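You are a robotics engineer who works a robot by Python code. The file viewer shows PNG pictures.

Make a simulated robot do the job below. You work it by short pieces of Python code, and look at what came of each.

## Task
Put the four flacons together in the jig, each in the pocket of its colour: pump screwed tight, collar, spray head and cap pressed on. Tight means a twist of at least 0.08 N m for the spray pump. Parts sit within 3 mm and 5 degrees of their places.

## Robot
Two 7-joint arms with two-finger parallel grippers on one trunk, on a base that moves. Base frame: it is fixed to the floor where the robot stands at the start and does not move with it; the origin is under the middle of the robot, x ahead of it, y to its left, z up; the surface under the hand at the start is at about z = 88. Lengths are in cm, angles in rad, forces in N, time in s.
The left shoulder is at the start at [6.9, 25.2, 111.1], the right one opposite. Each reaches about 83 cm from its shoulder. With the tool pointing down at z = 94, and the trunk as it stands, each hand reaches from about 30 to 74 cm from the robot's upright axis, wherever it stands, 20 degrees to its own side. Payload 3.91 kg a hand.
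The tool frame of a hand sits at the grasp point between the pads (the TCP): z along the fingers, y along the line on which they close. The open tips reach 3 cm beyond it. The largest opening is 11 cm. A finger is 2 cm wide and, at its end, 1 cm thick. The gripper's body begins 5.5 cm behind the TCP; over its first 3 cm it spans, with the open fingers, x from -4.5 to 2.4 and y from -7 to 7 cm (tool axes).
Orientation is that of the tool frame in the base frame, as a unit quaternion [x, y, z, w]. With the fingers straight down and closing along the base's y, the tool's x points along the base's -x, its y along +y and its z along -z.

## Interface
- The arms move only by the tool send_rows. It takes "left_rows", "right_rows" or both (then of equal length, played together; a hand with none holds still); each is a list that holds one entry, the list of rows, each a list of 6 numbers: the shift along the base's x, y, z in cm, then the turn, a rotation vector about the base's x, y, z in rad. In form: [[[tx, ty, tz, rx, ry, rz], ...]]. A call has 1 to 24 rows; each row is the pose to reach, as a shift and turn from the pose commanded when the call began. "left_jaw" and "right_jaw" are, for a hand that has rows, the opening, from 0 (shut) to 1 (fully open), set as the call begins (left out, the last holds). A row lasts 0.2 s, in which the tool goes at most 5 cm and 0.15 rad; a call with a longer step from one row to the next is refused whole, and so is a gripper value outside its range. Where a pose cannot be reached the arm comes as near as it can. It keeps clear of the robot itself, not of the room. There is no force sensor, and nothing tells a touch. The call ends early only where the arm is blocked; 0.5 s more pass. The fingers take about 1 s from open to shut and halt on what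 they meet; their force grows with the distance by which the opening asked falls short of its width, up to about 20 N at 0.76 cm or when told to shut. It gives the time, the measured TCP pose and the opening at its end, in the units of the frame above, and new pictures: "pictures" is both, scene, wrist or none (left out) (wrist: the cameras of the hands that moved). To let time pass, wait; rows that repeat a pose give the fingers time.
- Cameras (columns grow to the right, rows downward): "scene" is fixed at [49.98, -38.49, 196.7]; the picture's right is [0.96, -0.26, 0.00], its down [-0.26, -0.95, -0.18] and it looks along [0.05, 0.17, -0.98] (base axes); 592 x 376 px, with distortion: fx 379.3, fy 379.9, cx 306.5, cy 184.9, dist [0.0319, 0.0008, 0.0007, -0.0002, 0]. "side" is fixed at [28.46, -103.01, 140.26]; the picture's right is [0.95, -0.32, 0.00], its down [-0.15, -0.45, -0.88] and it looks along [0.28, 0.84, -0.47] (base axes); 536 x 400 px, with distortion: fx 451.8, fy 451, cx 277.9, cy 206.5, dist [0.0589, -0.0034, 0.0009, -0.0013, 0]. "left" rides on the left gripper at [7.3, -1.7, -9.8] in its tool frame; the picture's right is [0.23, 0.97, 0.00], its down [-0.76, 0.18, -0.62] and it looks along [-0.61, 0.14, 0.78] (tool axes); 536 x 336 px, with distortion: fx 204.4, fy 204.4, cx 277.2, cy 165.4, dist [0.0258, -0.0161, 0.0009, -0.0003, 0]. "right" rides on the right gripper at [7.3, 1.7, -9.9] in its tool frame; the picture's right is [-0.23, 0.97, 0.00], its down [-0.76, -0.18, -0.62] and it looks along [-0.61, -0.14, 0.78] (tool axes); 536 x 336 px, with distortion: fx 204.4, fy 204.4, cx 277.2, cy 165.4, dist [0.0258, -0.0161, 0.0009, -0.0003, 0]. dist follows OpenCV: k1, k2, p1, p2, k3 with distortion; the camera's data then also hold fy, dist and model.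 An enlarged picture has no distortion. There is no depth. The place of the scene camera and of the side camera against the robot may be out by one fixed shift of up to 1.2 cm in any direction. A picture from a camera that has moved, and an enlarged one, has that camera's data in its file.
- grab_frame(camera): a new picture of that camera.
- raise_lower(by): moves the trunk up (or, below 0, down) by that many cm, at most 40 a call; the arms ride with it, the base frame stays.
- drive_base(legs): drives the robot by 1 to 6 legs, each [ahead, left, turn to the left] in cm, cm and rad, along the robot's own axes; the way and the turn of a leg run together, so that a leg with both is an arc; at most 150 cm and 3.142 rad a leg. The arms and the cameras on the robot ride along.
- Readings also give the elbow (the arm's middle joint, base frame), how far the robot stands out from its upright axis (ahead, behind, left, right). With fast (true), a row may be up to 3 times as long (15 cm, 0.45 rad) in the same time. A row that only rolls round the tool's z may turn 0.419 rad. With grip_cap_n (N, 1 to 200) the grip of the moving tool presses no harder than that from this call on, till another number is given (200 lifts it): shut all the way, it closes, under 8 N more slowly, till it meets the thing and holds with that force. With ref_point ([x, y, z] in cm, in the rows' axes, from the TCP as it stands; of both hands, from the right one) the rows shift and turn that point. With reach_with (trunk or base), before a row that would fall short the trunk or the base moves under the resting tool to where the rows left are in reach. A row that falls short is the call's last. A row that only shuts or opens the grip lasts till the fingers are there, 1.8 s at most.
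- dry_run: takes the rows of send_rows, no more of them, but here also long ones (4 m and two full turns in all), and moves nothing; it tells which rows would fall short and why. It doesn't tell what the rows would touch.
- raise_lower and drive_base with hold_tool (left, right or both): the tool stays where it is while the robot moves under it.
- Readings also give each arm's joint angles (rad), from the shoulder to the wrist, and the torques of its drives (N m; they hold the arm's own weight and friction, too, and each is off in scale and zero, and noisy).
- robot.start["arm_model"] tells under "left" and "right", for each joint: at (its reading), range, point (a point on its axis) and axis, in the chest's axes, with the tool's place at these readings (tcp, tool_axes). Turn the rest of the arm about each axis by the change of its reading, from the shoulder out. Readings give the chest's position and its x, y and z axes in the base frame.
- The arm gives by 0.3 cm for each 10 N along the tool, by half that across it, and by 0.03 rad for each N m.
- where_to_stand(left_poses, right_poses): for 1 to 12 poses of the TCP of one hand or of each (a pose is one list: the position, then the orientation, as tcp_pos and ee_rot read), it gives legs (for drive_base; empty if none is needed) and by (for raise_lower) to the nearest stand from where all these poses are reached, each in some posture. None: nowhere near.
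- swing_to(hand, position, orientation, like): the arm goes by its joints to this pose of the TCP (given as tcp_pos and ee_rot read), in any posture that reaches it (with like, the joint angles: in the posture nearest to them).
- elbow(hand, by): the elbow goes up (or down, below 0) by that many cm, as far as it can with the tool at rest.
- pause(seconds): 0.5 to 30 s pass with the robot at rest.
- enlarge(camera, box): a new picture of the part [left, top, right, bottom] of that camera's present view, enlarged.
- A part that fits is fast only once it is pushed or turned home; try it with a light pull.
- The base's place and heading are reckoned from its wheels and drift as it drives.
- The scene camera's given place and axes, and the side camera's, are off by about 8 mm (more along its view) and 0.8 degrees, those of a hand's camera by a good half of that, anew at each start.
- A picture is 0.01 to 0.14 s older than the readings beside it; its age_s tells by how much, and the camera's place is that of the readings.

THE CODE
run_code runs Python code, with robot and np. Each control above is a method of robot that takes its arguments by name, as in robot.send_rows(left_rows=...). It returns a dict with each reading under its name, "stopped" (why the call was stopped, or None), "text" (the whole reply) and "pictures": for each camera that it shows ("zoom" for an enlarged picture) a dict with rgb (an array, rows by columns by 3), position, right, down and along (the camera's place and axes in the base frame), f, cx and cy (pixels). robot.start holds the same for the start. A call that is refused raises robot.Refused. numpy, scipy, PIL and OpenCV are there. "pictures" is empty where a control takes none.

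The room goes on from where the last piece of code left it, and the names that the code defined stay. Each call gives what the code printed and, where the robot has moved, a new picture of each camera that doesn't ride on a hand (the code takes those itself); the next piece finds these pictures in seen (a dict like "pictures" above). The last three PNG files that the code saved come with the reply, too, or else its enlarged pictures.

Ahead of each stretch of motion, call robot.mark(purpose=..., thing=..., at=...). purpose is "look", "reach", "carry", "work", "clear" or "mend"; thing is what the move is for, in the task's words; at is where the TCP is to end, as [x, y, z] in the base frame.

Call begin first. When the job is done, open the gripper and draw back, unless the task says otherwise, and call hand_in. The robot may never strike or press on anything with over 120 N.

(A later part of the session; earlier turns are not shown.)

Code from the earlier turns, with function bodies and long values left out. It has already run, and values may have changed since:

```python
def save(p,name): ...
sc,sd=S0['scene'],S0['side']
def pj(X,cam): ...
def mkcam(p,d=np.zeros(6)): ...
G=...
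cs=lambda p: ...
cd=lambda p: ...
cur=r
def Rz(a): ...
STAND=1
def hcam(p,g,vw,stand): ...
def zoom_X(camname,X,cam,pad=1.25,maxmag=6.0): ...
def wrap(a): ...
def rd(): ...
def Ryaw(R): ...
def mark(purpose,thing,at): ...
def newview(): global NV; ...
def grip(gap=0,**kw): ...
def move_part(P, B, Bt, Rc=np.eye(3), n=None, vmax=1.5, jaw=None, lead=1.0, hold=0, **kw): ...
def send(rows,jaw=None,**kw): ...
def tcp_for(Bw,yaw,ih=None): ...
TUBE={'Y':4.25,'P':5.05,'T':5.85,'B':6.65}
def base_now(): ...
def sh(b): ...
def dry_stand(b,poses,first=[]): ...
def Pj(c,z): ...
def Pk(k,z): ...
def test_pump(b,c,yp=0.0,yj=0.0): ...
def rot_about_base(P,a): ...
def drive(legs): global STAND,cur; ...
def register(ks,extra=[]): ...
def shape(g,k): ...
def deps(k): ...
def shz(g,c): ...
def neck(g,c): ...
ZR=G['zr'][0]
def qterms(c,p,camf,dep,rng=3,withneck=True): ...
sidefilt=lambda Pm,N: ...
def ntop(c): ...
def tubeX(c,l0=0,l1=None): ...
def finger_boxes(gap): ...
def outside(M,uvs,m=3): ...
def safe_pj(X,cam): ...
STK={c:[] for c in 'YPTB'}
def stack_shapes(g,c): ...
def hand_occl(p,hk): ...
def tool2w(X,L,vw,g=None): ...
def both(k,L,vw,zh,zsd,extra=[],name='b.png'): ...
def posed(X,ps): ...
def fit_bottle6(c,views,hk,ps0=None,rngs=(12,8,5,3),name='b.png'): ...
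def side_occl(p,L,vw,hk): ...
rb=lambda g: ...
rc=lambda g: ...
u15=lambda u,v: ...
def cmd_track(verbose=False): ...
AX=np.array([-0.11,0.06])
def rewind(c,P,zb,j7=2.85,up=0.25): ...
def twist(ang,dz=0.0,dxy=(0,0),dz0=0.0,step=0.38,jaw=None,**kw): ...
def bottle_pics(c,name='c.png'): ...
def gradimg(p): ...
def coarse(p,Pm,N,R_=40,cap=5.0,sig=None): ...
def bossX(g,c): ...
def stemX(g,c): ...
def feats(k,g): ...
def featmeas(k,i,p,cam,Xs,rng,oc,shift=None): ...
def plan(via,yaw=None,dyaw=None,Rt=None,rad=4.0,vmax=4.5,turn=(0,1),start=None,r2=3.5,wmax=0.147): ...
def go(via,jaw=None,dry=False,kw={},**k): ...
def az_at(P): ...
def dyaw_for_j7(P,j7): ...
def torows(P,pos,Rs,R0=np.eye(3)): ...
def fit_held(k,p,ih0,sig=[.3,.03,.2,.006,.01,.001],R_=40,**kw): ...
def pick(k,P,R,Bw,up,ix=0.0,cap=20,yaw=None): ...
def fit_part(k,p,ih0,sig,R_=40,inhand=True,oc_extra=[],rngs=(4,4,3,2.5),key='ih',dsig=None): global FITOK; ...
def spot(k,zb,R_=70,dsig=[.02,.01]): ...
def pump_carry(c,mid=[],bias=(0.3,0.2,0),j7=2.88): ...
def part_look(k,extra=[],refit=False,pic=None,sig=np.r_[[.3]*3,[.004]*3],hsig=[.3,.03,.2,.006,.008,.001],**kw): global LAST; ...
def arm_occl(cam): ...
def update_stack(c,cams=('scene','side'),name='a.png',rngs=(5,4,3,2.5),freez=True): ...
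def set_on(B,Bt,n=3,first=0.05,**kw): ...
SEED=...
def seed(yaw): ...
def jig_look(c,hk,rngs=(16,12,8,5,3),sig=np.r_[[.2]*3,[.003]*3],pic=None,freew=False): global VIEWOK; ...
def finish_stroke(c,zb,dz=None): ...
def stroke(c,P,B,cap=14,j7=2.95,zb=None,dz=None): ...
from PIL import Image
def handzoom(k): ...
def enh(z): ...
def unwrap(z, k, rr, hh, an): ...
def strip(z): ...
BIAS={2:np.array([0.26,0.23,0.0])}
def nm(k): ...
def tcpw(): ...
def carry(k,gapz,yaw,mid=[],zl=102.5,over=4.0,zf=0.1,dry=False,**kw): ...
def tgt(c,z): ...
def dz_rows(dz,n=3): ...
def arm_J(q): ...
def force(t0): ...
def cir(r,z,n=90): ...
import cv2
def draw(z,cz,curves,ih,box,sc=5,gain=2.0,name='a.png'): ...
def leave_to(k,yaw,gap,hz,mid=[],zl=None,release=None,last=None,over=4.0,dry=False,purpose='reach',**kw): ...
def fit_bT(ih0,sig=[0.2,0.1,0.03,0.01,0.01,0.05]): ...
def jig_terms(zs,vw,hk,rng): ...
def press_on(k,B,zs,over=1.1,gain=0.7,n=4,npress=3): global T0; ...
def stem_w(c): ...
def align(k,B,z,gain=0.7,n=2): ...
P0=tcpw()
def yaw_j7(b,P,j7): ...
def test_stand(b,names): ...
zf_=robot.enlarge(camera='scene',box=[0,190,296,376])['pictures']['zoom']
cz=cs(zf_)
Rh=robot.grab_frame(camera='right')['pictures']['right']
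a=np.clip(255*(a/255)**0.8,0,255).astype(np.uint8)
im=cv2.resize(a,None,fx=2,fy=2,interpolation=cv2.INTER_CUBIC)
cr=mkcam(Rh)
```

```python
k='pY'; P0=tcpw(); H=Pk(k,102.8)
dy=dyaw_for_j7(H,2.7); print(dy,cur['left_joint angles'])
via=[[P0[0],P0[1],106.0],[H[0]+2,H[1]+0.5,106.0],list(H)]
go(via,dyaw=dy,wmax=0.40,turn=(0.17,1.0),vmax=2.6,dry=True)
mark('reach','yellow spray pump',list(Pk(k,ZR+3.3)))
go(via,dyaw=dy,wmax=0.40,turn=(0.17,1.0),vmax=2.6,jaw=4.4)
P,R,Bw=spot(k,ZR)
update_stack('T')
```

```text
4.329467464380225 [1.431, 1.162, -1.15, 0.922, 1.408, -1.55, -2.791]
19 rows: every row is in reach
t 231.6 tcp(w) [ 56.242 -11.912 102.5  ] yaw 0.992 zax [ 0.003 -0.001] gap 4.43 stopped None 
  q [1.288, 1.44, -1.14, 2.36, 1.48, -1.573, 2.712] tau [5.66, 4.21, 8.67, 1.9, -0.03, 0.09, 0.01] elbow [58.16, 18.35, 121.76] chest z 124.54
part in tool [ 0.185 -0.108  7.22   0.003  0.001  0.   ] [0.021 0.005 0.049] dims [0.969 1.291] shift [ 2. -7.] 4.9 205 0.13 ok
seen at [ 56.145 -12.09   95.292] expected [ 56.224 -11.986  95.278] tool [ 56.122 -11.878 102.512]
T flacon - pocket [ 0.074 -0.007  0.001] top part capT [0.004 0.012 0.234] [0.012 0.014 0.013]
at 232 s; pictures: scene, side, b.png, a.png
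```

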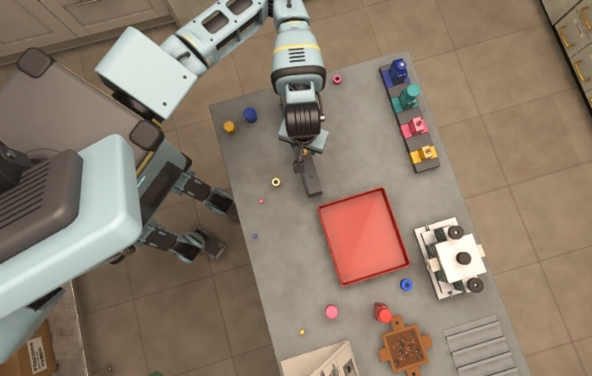

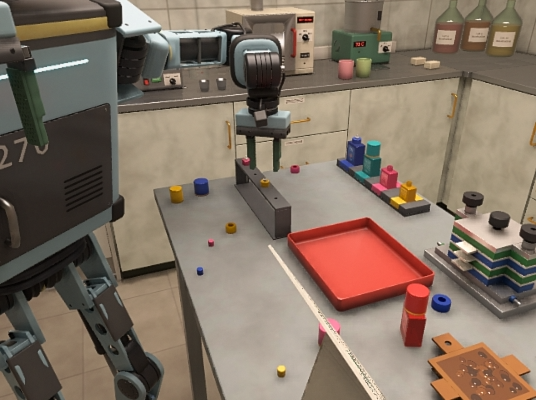

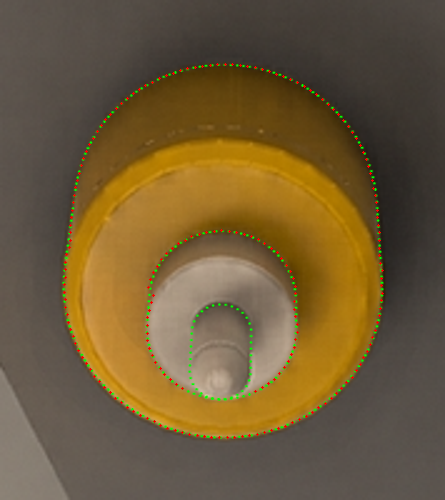

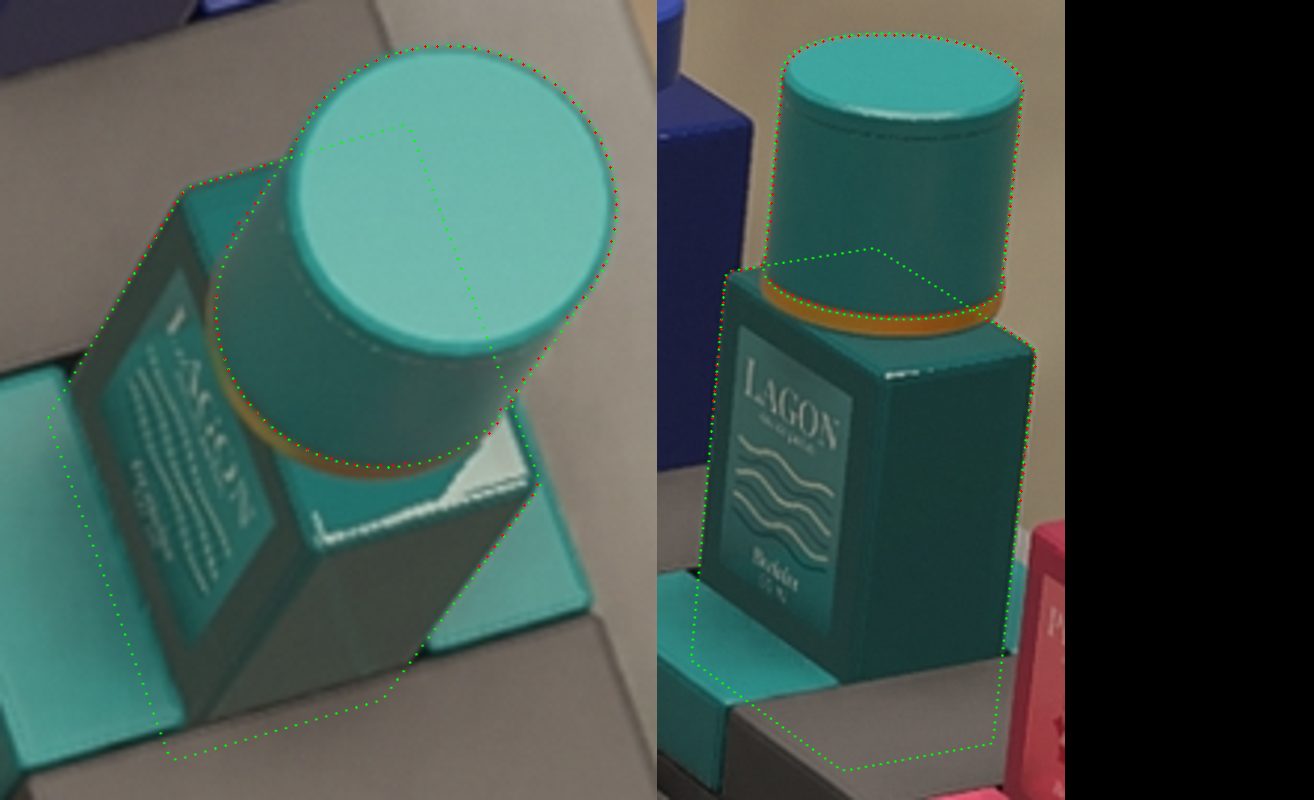

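```python
assert FITOK
pick(k,P,R,Bw,0.3,ix=AX[0],cap=20); assert FITOK and cur['left_finger_gap']>1.6
P0=tcpw(); mark('carry','yellow spray pump',list(Pj('Y',96.7)))
via=[[P0[0],P0[1],104.3],[P0[0]+4,P0[1]+1.0,106.3]]
go(via,dyaw=0.0,vmax=2.2,rad=1.2,dry=True)
go(via,dyaw=0.0,vmax=2.2,rad=1.2)
zs1=zoom_X('side',np.array([tcpw()+[0,0,0],tcpw()+[0,0,-9]]),cd(sd)); save(zs1,'a.png')
print(base_now(),cur['robot x, y, heading'])
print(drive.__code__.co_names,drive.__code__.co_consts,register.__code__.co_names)
```

```text
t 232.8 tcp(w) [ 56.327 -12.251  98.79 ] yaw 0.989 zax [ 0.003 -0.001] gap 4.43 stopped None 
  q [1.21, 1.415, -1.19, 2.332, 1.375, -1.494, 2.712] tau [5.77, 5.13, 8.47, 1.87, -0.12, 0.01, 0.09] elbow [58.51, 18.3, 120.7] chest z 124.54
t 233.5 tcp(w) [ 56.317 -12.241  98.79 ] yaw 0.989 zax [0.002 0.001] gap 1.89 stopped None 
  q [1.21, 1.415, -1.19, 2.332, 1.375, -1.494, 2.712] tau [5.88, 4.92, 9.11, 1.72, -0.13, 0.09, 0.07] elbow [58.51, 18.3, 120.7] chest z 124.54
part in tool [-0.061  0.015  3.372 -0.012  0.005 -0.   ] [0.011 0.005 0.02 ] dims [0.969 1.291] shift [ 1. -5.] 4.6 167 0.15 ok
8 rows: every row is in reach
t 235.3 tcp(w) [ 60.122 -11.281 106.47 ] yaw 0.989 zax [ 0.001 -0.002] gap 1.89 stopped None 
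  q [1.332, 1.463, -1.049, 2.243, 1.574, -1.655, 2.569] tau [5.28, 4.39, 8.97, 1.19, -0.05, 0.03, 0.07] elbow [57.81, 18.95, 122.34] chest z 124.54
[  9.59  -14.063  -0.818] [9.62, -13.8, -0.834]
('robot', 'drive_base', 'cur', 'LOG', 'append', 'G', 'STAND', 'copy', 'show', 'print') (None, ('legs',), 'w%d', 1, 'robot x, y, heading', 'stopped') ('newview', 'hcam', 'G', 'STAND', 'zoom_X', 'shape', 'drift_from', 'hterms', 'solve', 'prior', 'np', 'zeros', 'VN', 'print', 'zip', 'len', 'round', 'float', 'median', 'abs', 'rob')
at 235 s; pictures: scene, side, c.png, a.png
```

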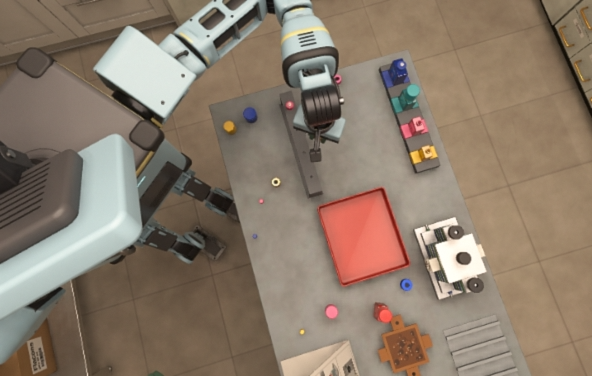

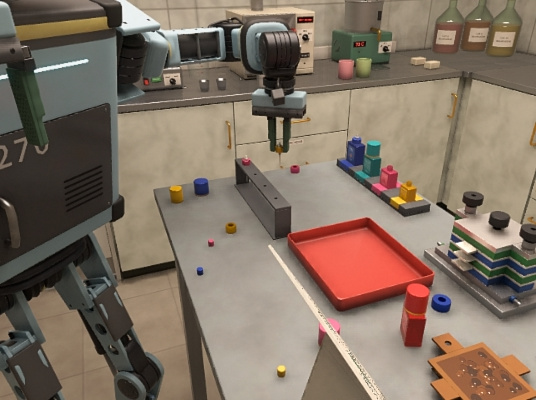

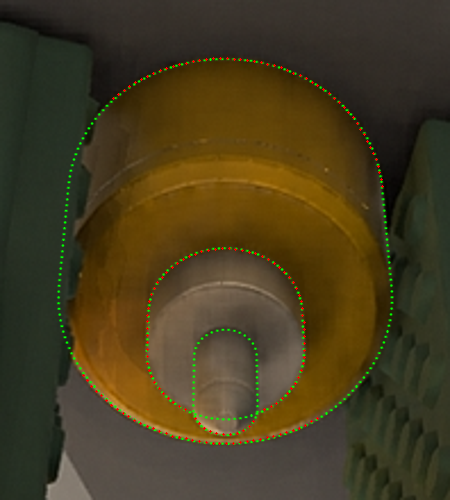

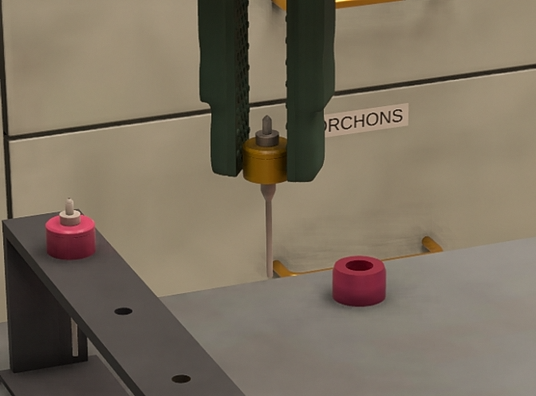

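```python
def legs_to(b):
    b0=base_now(); d=Rz(-b0[2])[:2,:2]@(np.array(b[:2])-b0[:2])
    return [[float(d[0]),float(d[1]),0.0],[0.0,0.0,float(wrap(b[2]-b0[2]))]]
lg=legs_to((10.5,-27,-1.05)); print(lg)
drive(lg); print(STAND,base_now())
def visible():
    L,vw=newview(); cam=hcam(L,G,vw,STAND)
    im=cv2.resize(L['rgb'],None,fx=2,fy=2,interpolation=cv2.INTER_CUBIC)
    for kk in LOOSE+['qY','qP','qT','qB']:
        X=shape(G,kk); Q=(X.mean(0)-cam['o'])@cam['R'].T
        if Q[2]<5: continue
        u,v=pj(X.mean(0)[None],cam)[0]
        if 0<u<536 and 0<v<336: cv2.circle(im,(int(2*u),int(2*v)),2,(0,255,0),-1); cv2.putText(im,kk,(int(2*u)+6,int(2*v)-6),0,0.5,(255,255,0),1)
    Image.fromarray(im).save('a.png')
LOOSE=['pP','colY','colP','colB','hP','hB','hY','capY','capB','capP']
visible()
```

```text
[[10.066055692475514, -8.176926097618477, 0.0], [0.0, 0.0, -0.23166551832617177]]
t 237.8 tcp(w) [ 60.516 -35.778 106.31 ] yaw 0.748 zax [ 0.005 -0.002] gap 1.89 stopped None 
  q [1.332, 1.464, -1.049, 2.243, 1.576, -1.655, 2.571] tau [5.95, 4.61, 8.84, 1.21, -0.11, -0.07, 0.06] elbow [65.42, -6.13, 122.84] chest z 124.45
[10.63, -26.6, -1.071] None
3 [ 10.8   -26.846  -1.055]
Traceback (most recent call last):
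  File "code139", line 16, in <module>
    visible()
    ~~~~~~~^^
  File "code139", line 7, in visible
    L,vw=newview(); cam=hcam(L,G,vw,STAND)
                        ~~~~^^^^^^^^^^^^^^
  File "code21", line 5, in hcam
    c=mkcam(p,g['c_left']+g[vw]);w=g['w%d'%stand];Rw=Rz(w[2])
                          ~^^^^
TypeError: unhashable type: 'dict'
at 238 s; pictures: scene, side
```

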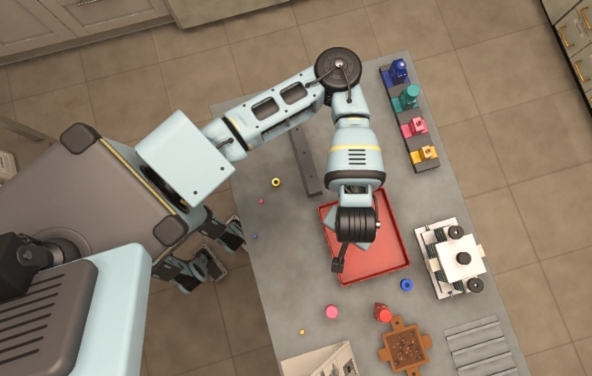

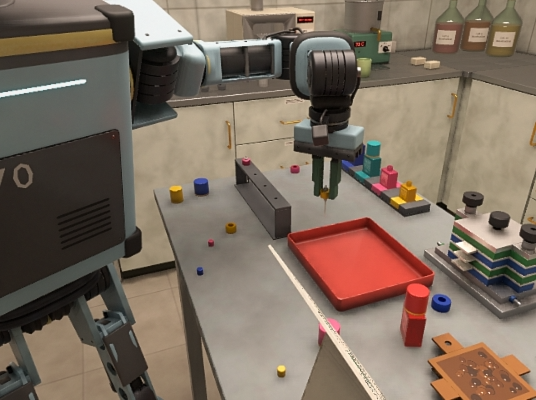

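```python
def visible():
    vw,L=newview(); cam=hcam(L,G,vw,STAND)
    im=cv2.resize(L['rgb'],None,fx=2,fy=2,interpolation=cv2.INTER_CUBIC)
    for kk in LOOSE+['qY','qP','qT','qB']:
        X=shape(G,kk); Q=(X.mean(0)-cam['o'])@cam['R'].T
        if Q[2]<5: continue
        u,v=pj(X.mean(0)[None],cam)[0]
        if 0<u<536 and 0<v<336: cv2.circle(im,(int(2*u),int(2*v)),2,(0,255,0),-1); cv2.putText(im,kk,(int(2*u)+6,int(2*v)-6),0,0.5,(255,255,0),1)
    Image.fromarray(im).save('a.png')
visible()
```

```text
at 238 s; pictures: a.png
```

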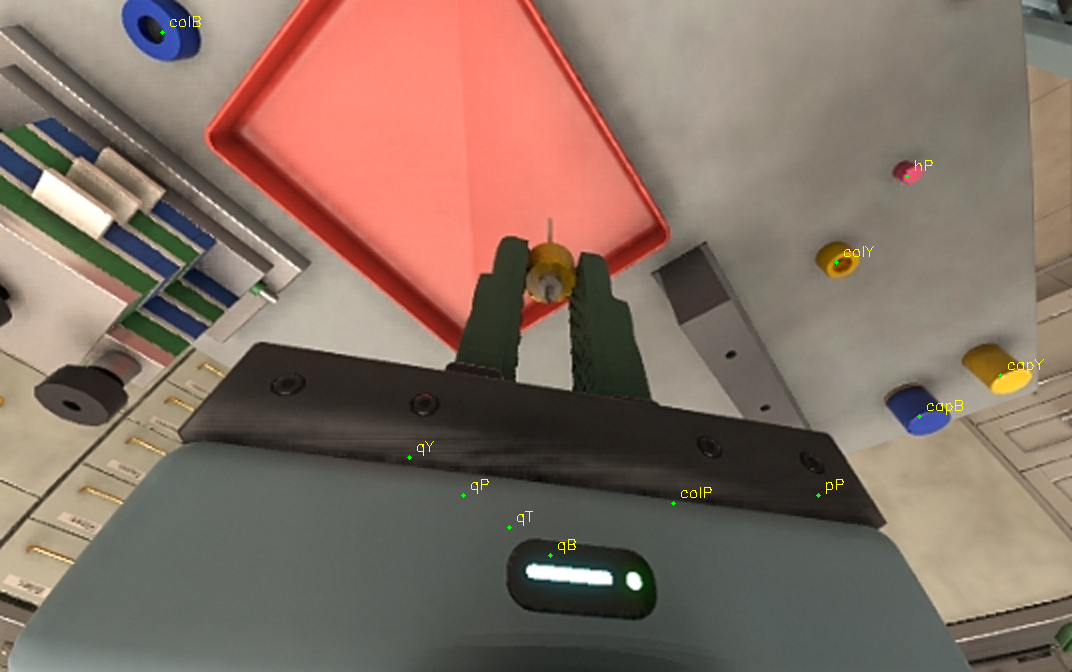

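```python
register(['colB','hP','colY','capB','capY'])
print(G['w%d'%STAND],base_now(),tcpw())
visible()
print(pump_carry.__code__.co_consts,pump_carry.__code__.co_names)
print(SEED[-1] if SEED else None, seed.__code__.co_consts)
```

```text
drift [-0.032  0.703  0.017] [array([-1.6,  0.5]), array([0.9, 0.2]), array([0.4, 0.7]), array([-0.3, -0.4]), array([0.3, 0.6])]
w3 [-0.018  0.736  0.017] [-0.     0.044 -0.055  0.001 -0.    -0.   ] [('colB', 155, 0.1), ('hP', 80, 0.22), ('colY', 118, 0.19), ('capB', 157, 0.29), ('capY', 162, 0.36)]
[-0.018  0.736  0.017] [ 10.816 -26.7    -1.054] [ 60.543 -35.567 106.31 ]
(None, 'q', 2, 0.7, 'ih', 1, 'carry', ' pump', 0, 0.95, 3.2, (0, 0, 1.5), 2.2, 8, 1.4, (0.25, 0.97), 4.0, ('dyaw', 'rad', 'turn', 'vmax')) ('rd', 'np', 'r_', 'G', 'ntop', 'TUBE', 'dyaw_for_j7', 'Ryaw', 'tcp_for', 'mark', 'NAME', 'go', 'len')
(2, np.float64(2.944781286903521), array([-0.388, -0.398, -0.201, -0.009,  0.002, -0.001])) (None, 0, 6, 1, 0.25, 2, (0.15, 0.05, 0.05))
at 238 s; pictures: a.png
```

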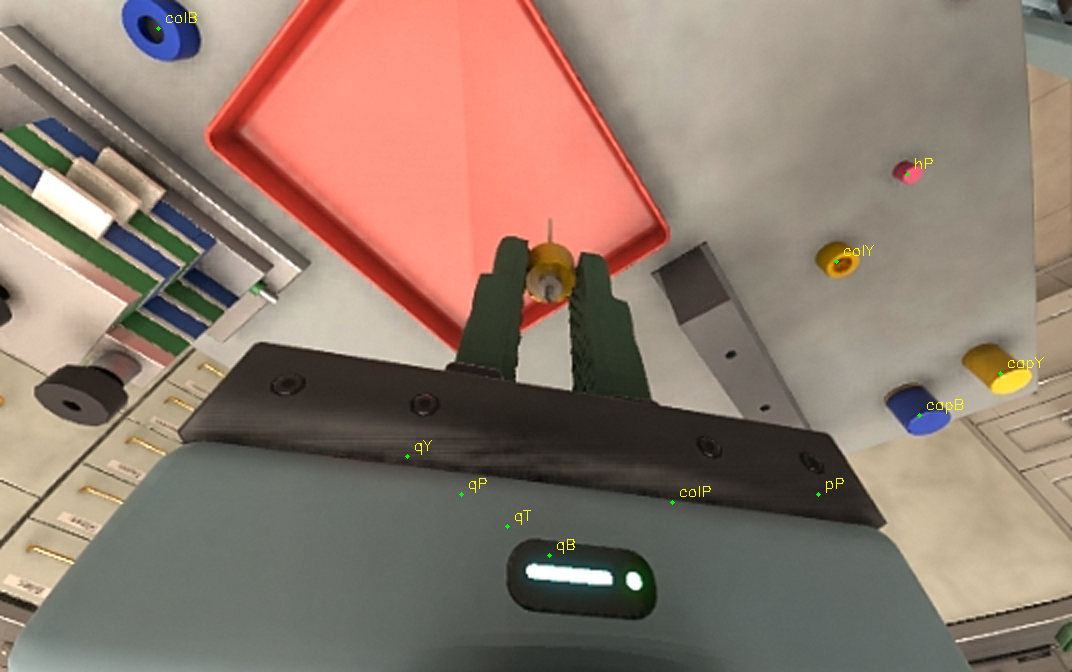

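```python
def seed_from(s0):
    TMP=[(STAND,)+tuple(e[1:]) for e in SEED if e[0]==s0]; SEED.extend(TMP); return TMP
def drop_seed(TMP):
    ids={id(e) for e in TMP}; SEED[:]=[e for e in SEED if id(e) not in ids]
c='Y'; k='pY'
BIAS[3]=np.array([0.28,0.2,-0.05])
Bt=np.r_[G['qY'][:2],ntop(c)+TUBE[c]+0.8]
dy=dyaw_for_j7(Bt,2.88); yw=Ryaw(rd()[1])+dy
Pt=tcp_for(Bt,yw)-BIAS[3]; print(dy,Pt)
via=[[Pt[0],Pt[1],106.3],list(Pt)]
go(via,dyaw=dy,turn=(0,0.85),vmax=4.0,rad=2.2,dry=True)
go(via,dyaw=dy,turn=(0,0.85),vmax=4.0,rad=2.2)
TMP=seed_from(2)
P,B,Ro=part_look(k,[tubeX(c)],refit=True); print(VIEWOK,FITOK)
if VIEWOK: drop_seed(TMP)
```

```text
1.458328852587802 [ 89.964 -19.735 102.828]
15 rows: every row is in reach
t 241.3 tcp(w) [ 90.18  -19.822 102.89 ] yaw 2.207 zax [0.001 0.006] gap 1.89 stopped None 
  q [1.178, 1.545, -1.014, 1.173, 1.571, -1.522, 2.887] tau [5.7, 9.13, 9.66, 0.82, -0.07, -0.03, 0.05] elbow [64.38, -3.56, 123.32] chest z 124.45
v103 [-0.58  -0.391 -0.174 -0.012  0.01   0.006] seed [-0.455 -0.251 -0.123] inliers 254 254 ok [('jlT', 13, 0.18), ('jrT', 58, 0.11), ('jrP', 66, 0.05), ('jlY', 53, 0.24), ('jrY', 69, 0.09), ('qY', 97, 0.6), ('qP', 35, 0.98)]
part in tool [-0.094  0.022  3.45  -0.011  0.016 -0.   ] [0.015 0.006 0.028] dims [0.969 1.291] shift [0. 0.] 4.5 115 0.19 ok
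tool [ 90.583 -19.67  102.809] yaw 2.2085 | part bottom [ 90.459 -19.588  99.362] axis [-0.004  0.001] yaw 2.2086 | target - part [-0.263  0.093]
bottom above shoulder 6.149
True True
at 241 s; pictures: scene, side, b.png
```

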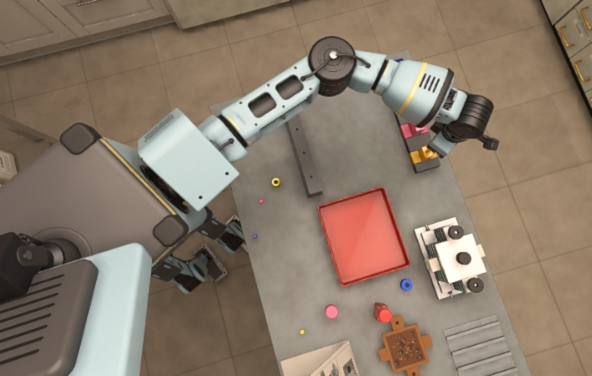

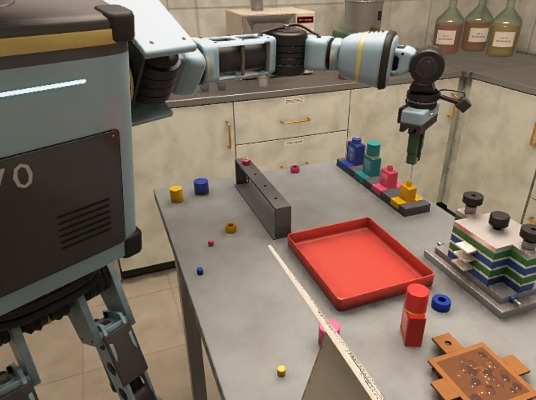

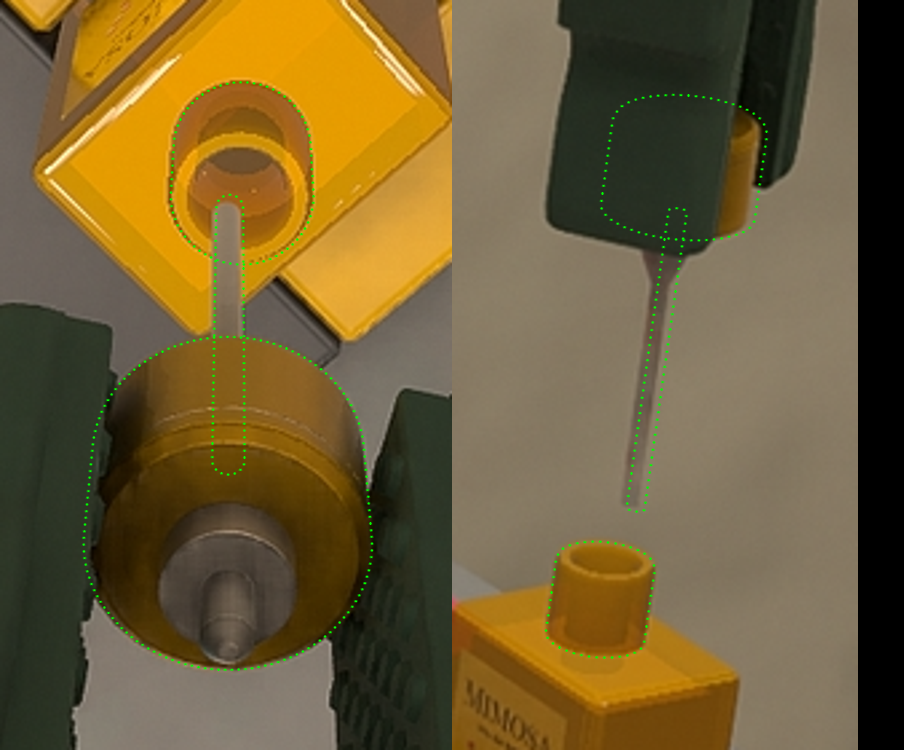

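```python
Bt=np.r_[B[:2]+0.75*(G['qY'][:2]-B[:2]),ntop(c)+0.4]
move_part(P,B,Bt,n=6,lead=0.25)
P,B,Ro=part_look(k,refit=True); print(VIEWOK,FITOK)
```

```text
t 242.8 tcp(w) [ 89.699 -19.75   98.32 ] yaw 2.204 zax [-0.     0.004] gap 1.89 stopped None 
  q [1.093, 1.536, -1.07, 1.176, 1.62, -1.388, 2.89] tau [5.26, 10.71, 8.96, 0.85, -0.07, 0.04, 0.08] elbow [64.66, -3.53, 122.67] chest z 124.45
v104 [-0.593 -0.727 -0.318 -0.025  0.015  0.01 ] seed [-0.563 -0.38  -0.169] inliers 138 151 ok [('jrP', 68, 0.1), ('jlY', 14, 0.1), ('jrY', 70, 0.09), ('qY', 25, 0.29), ('qP', 16, 0.46)]
part in tool [-0.121  0.031  3.524 -0.013  0.026  0.   ] [0.011 0.005 0.022] dims [0.969 1.291] shift [1. 0.] 4.2 155 0.3 ok
tool [ 90.202 -19.604  98.171] yaw 2.2075 | part bottom [ 90.008 -19.499  94.652] axis [0.002 0.006] yaw 2.2078 | target - part [0.188 0.004]
bottom above shoulder 1.439
True True
at 243 s; pictures: scene, side, b.png
```

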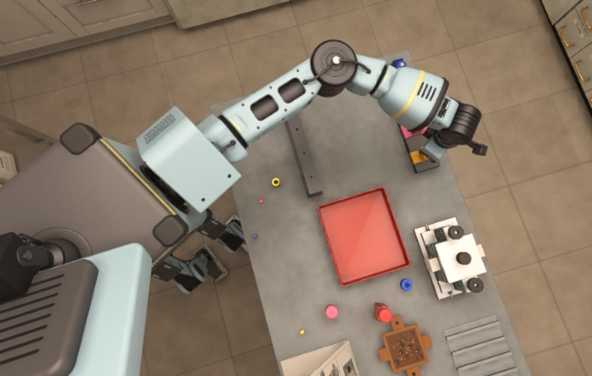

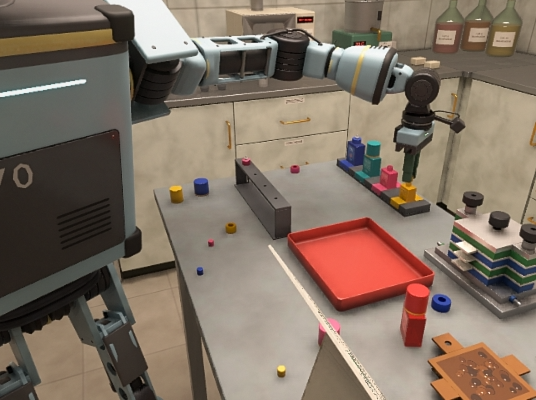

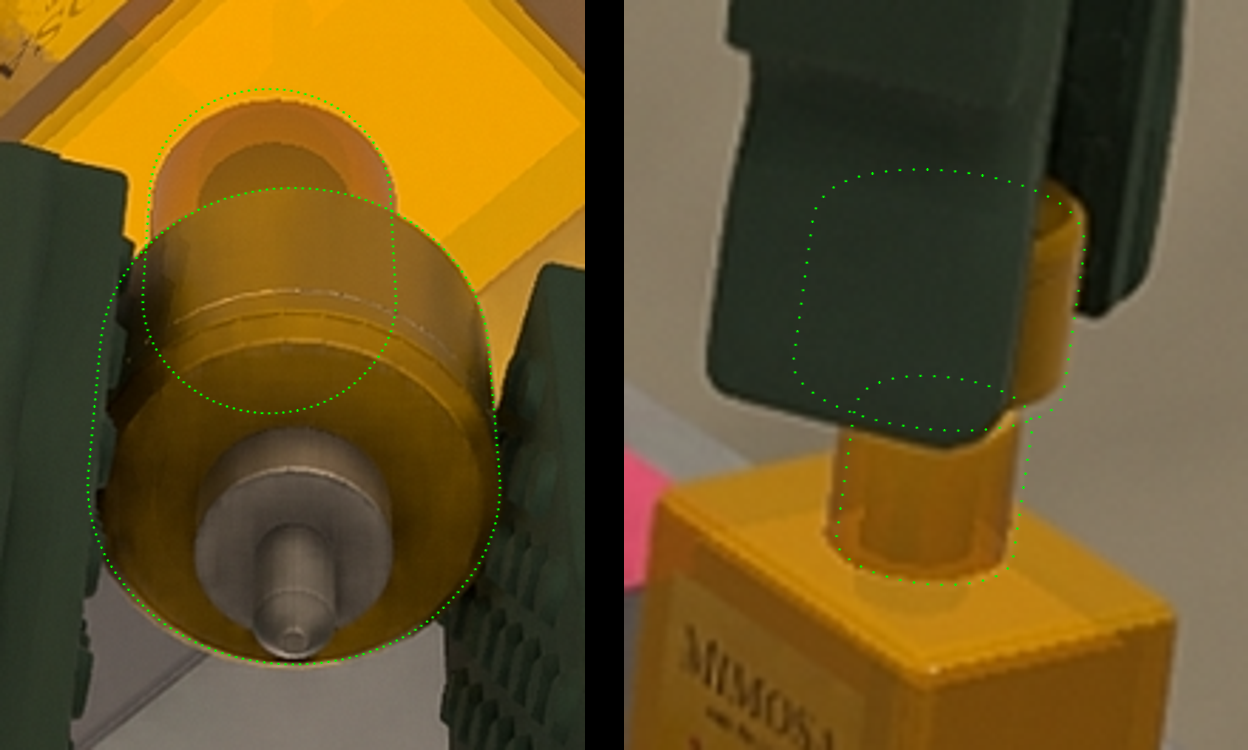

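```python
G['ih']=np.array([-0.078,0.02,3.41,-0.012,0.01,0.0])
HS=[0.3,0.03,0.03,0.004,0.004,0.001]
send([[0.09,0.02,-0.05,0,0,0],[0.09,0.02,-0.12,0,0,0]])
P,B,Ro=part_look(k,refit=True,hsig=HS,sig=np.array([0.3,0.3,0.3,0.002,0.002,0.002])); print(VIEWOK,FITOK)
bottle_pics(c)
```

```text
t 243.3 tcp(w) [ 89.829 -19.718  98.18 ] yaw 2.204 zax [0.001 0.006] gap 1.89 stopped None 
  q [1.094, 1.532, -1.07, 1.169, 1.616, -1.391, 2.889] tau [5.63, 10.4, 9.09, 0.9, -0.13, -0.01, 0.12] elbow [64.68, -3.84, 122.63] chest z 124.45
v105 [-0.517 -0.55  -0.286 -0.018  0.013  0.008] seed [-0.578 -0.551 -0.243] inliers 147 149 ok [('jrP', 68, 0.13), ('jlY', 13, 0.12), ('jrY', 70, 0.13), ('qY', 32, 0.24), ('qP', 16, 0.54)]
part in tool [-0.08   0.022  3.421 -0.011  0.014 -0.   ] [0.009 0.004 0.018] dims [0.969 1.291] shift [1. 0.] 4.1 156 0.26 ok
tool [ 90.241 -19.638  98.17 ] yaw 2.2073 | part bottom [ 90.106 -19.562  94.752] axis [ 0.003 -0.002] yaw 2.2074 | target - part [0.09  0.067]
bottom above shoulder 1.539
True True
at 243 s; pictures: scene, side, b.png, c.png
```

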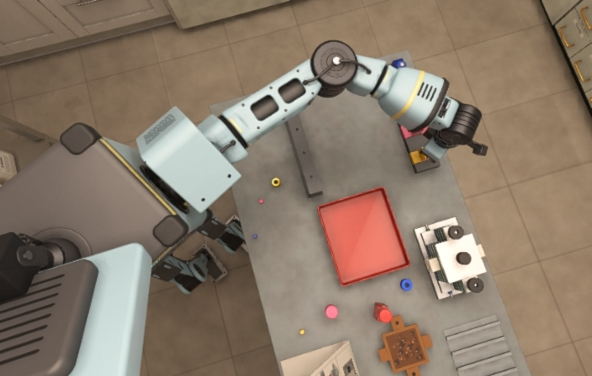

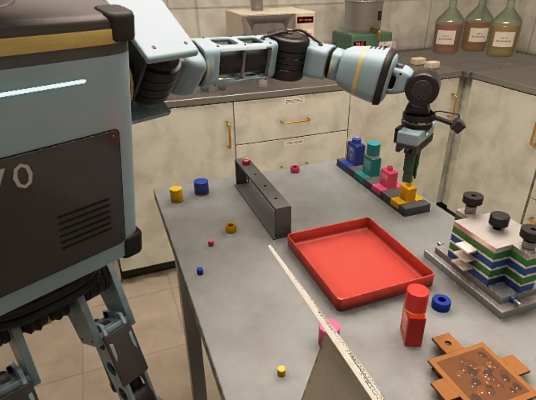

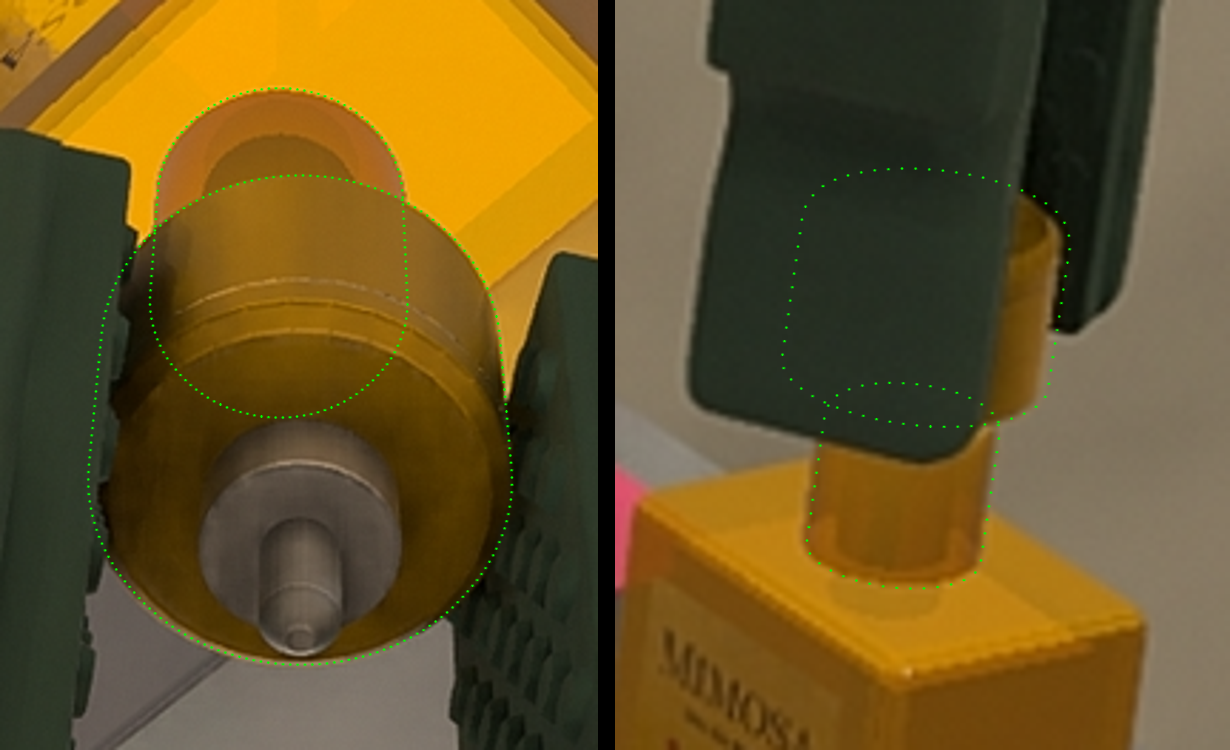

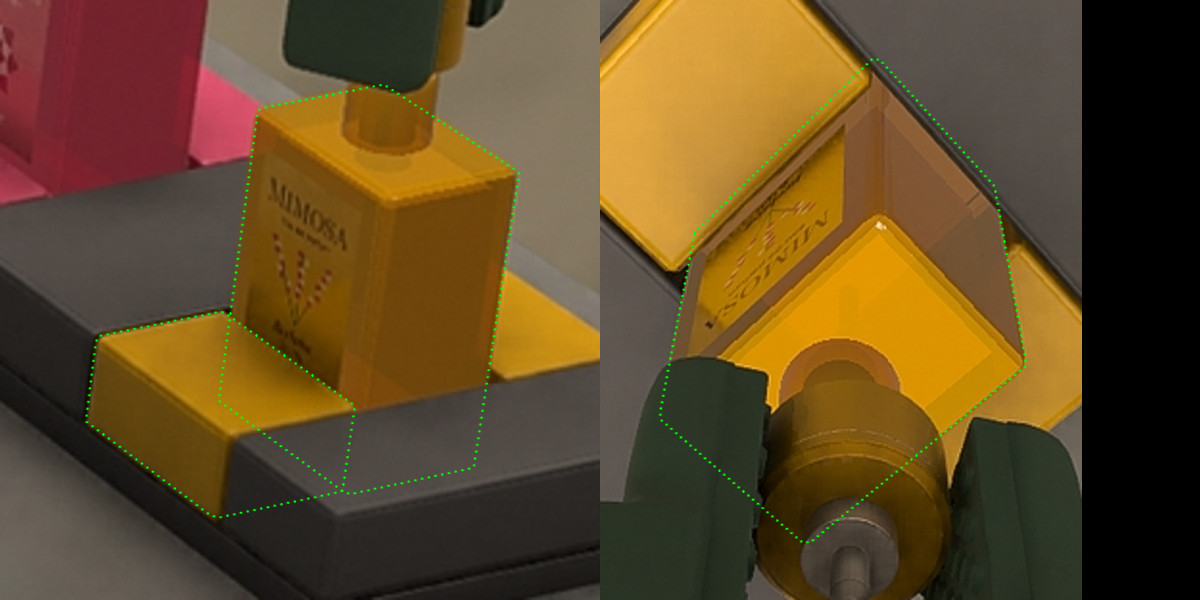

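```python
Bt=np.r_[B[0]+0.06,B[1]+0.045,shz(G,c)+0.72]
set_on(B,Bt,n=3)
P,B,Ro=part_look(k,refit=True,hsig=[0.3,0.03,0.08,0.004,0.004,0.001],sig=np.array([0.3,0.3,0.3,0.002,0.002,0.002])); print(VIEWOK,FITOK)
bottle_pics(c)
```

```text
t 244.5 tcp(w) [ 89.968 -19.666  97.48 ] yaw 2.209 zax [0.003 0.001] gap 1.86 stopped None 
  q [1.084, 1.522, -1.073, 1.15, 1.621, -1.374, 2.878] tau [3.9, 9.36, 6.59, 0.83, 0.19, 0.18, 0.08] elbow [64.87, -4.13, 122.25] chest z 124.46
v106 [-0.487 -0.54  -0.209 -0.021  0.014  0.007] seed [-0.558 -0.551 -0.257] inliers 137 147 ok [('jrP', 68, 0.06), ('jlY', 10, 0.05), ('jrY', 70, 0.1), ('qY', 11, 1.1), ('qP', 15, 0.34)]
part in tool [-0.096  0.029  3.463 -0.008  0.02  -0.   ] [0.01  0.004 0.02 ] dims [0.969 1.291] shift [1. 0.] 4.4 162 0.32 ok
tool [ 90.408 -19.623  97.522] yaw 2.2091 | part bottom [ 90.25  -19.551  94.062] axis [0.004 0.007] yaw 2.2094 | target - part [-0.054  0.055]
bottom above shoulder 0.85
True True
at 245 s; pictures: scene, side, b.png, c.png
```

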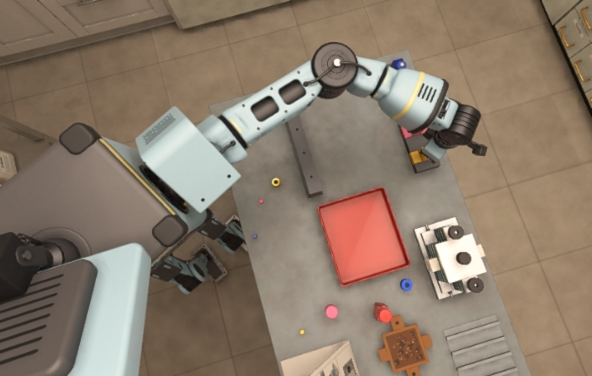

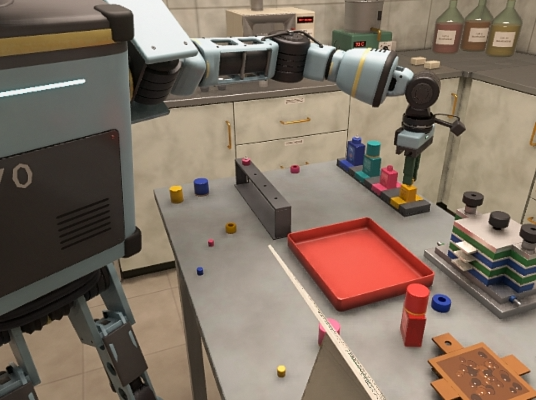

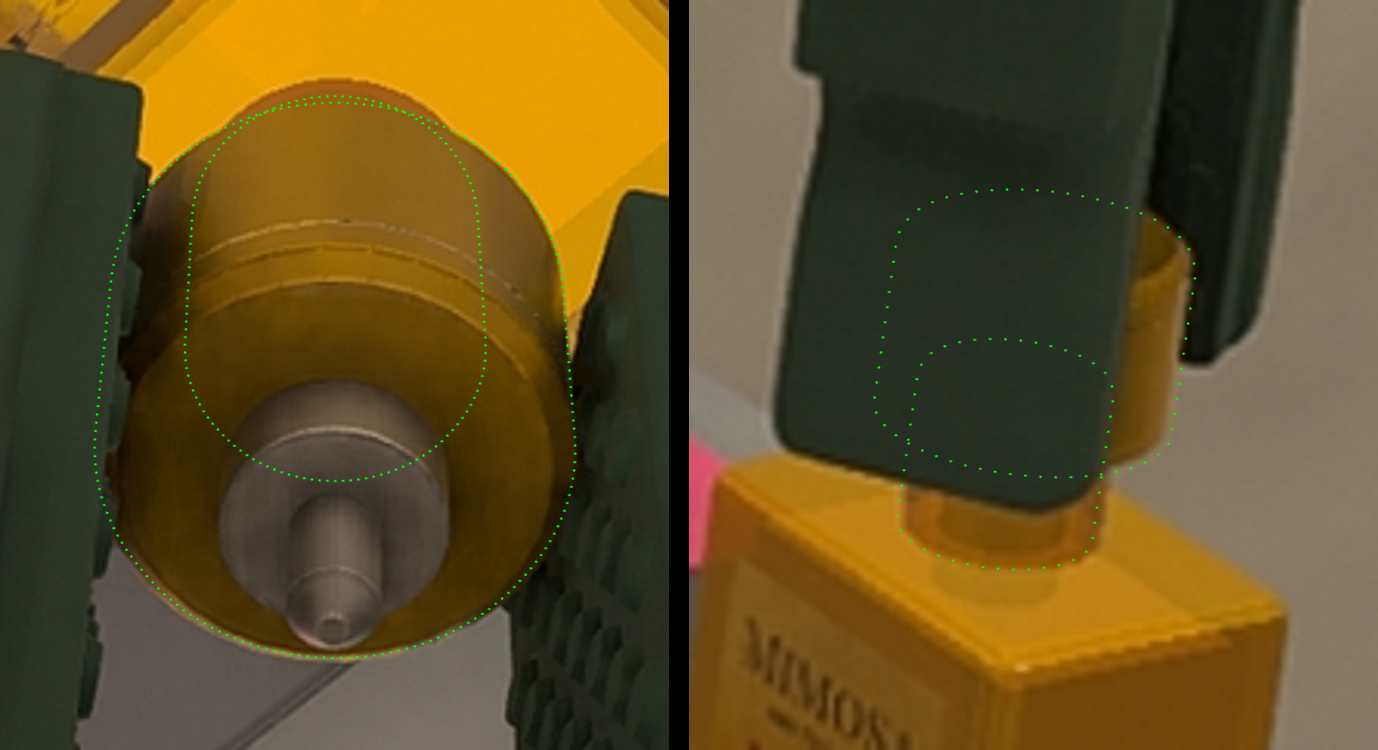

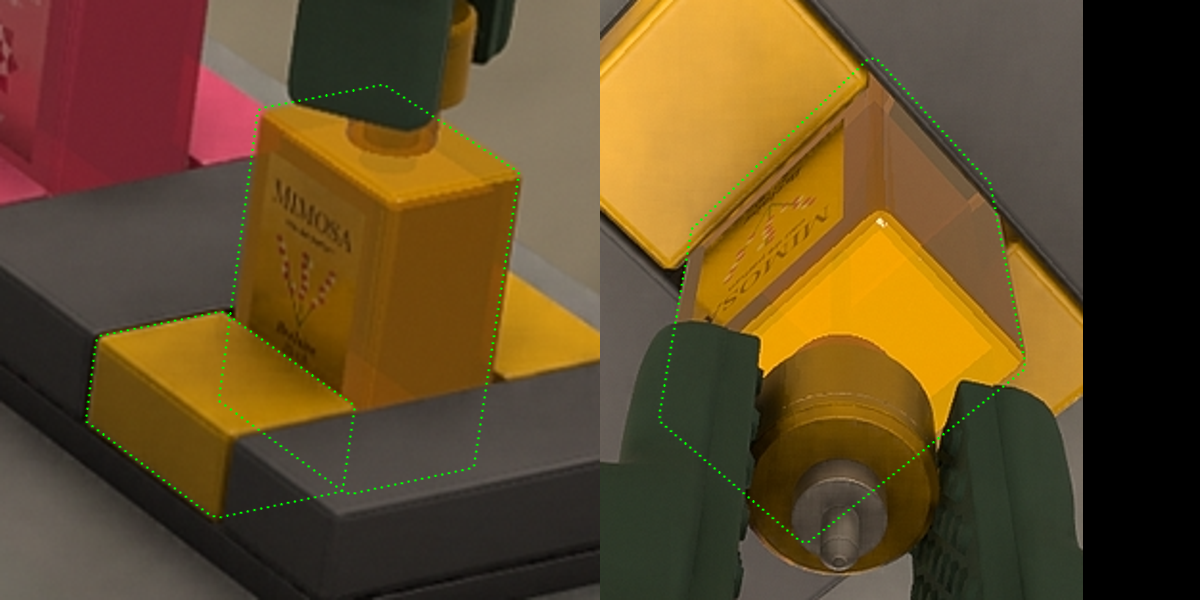

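```python
mark('work','yellow spray pump',[P[0],P[1],P[2]-0.7])
ang=-(cur['left_joint angles'][6]+2.94)
twist(ang,dz=-0.25,dxy=(-0.03,0.03))
SG=np.array([0.3,0.3,0.3,0.002,0.002,0.002])
P,B,Ro=part_look(k,refit=True,hsig=[0.3,0.03,0.08,0.004,0.004,0.001],sig=SG); print(VIEWOK,FITOK)
bottle_pics(c)
```

```text
t 248.3 tcp(w) [ 89.917 -19.647  97.41 ] yaw 2.670 zax [0.006 0.001] gap 1.86 stopped None 
  q [1.07, 1.52, -1.077, 1.154, 1.623, -1.354, -2.936] tau [3.91, 9.61, 7.04, 1.41, 0.27, -0.23, -0.02] elbow [64.59, -3.96, 122.34] chest z 124.58
v107 [-0.282 -0.668 -0.11  -0.019  0.004 -0.   ] seed [-0.495 -0.499 -0.222] inliers 238 242 ok [('jrT', 76, 0.11), ('jlP', 21, 0.12), ('jrP', 75, 0.08), ('jrY', 76, 0.11), ('qY', 8, 1.32), ('qP', 61, 0.67)]
part in tool [-0.111  0.034  3.486 -0.003  0.02  -0.   ] [0.01  0.004 0.019] dims [0.969 1.291] shift [1. 1.] 4.6 170 0.24 ok
tool [ 90.341 -19.581  97.173] yaw 2.675 | part bottom [ 90.191 -19.549  93.688] axis [-0.009  0.003] yaw 2.675 | target - part [0.005 0.053]
bottom above shoulder 0.476
True True
at 248 s; pictures: scene, side, b.png, c.png
```

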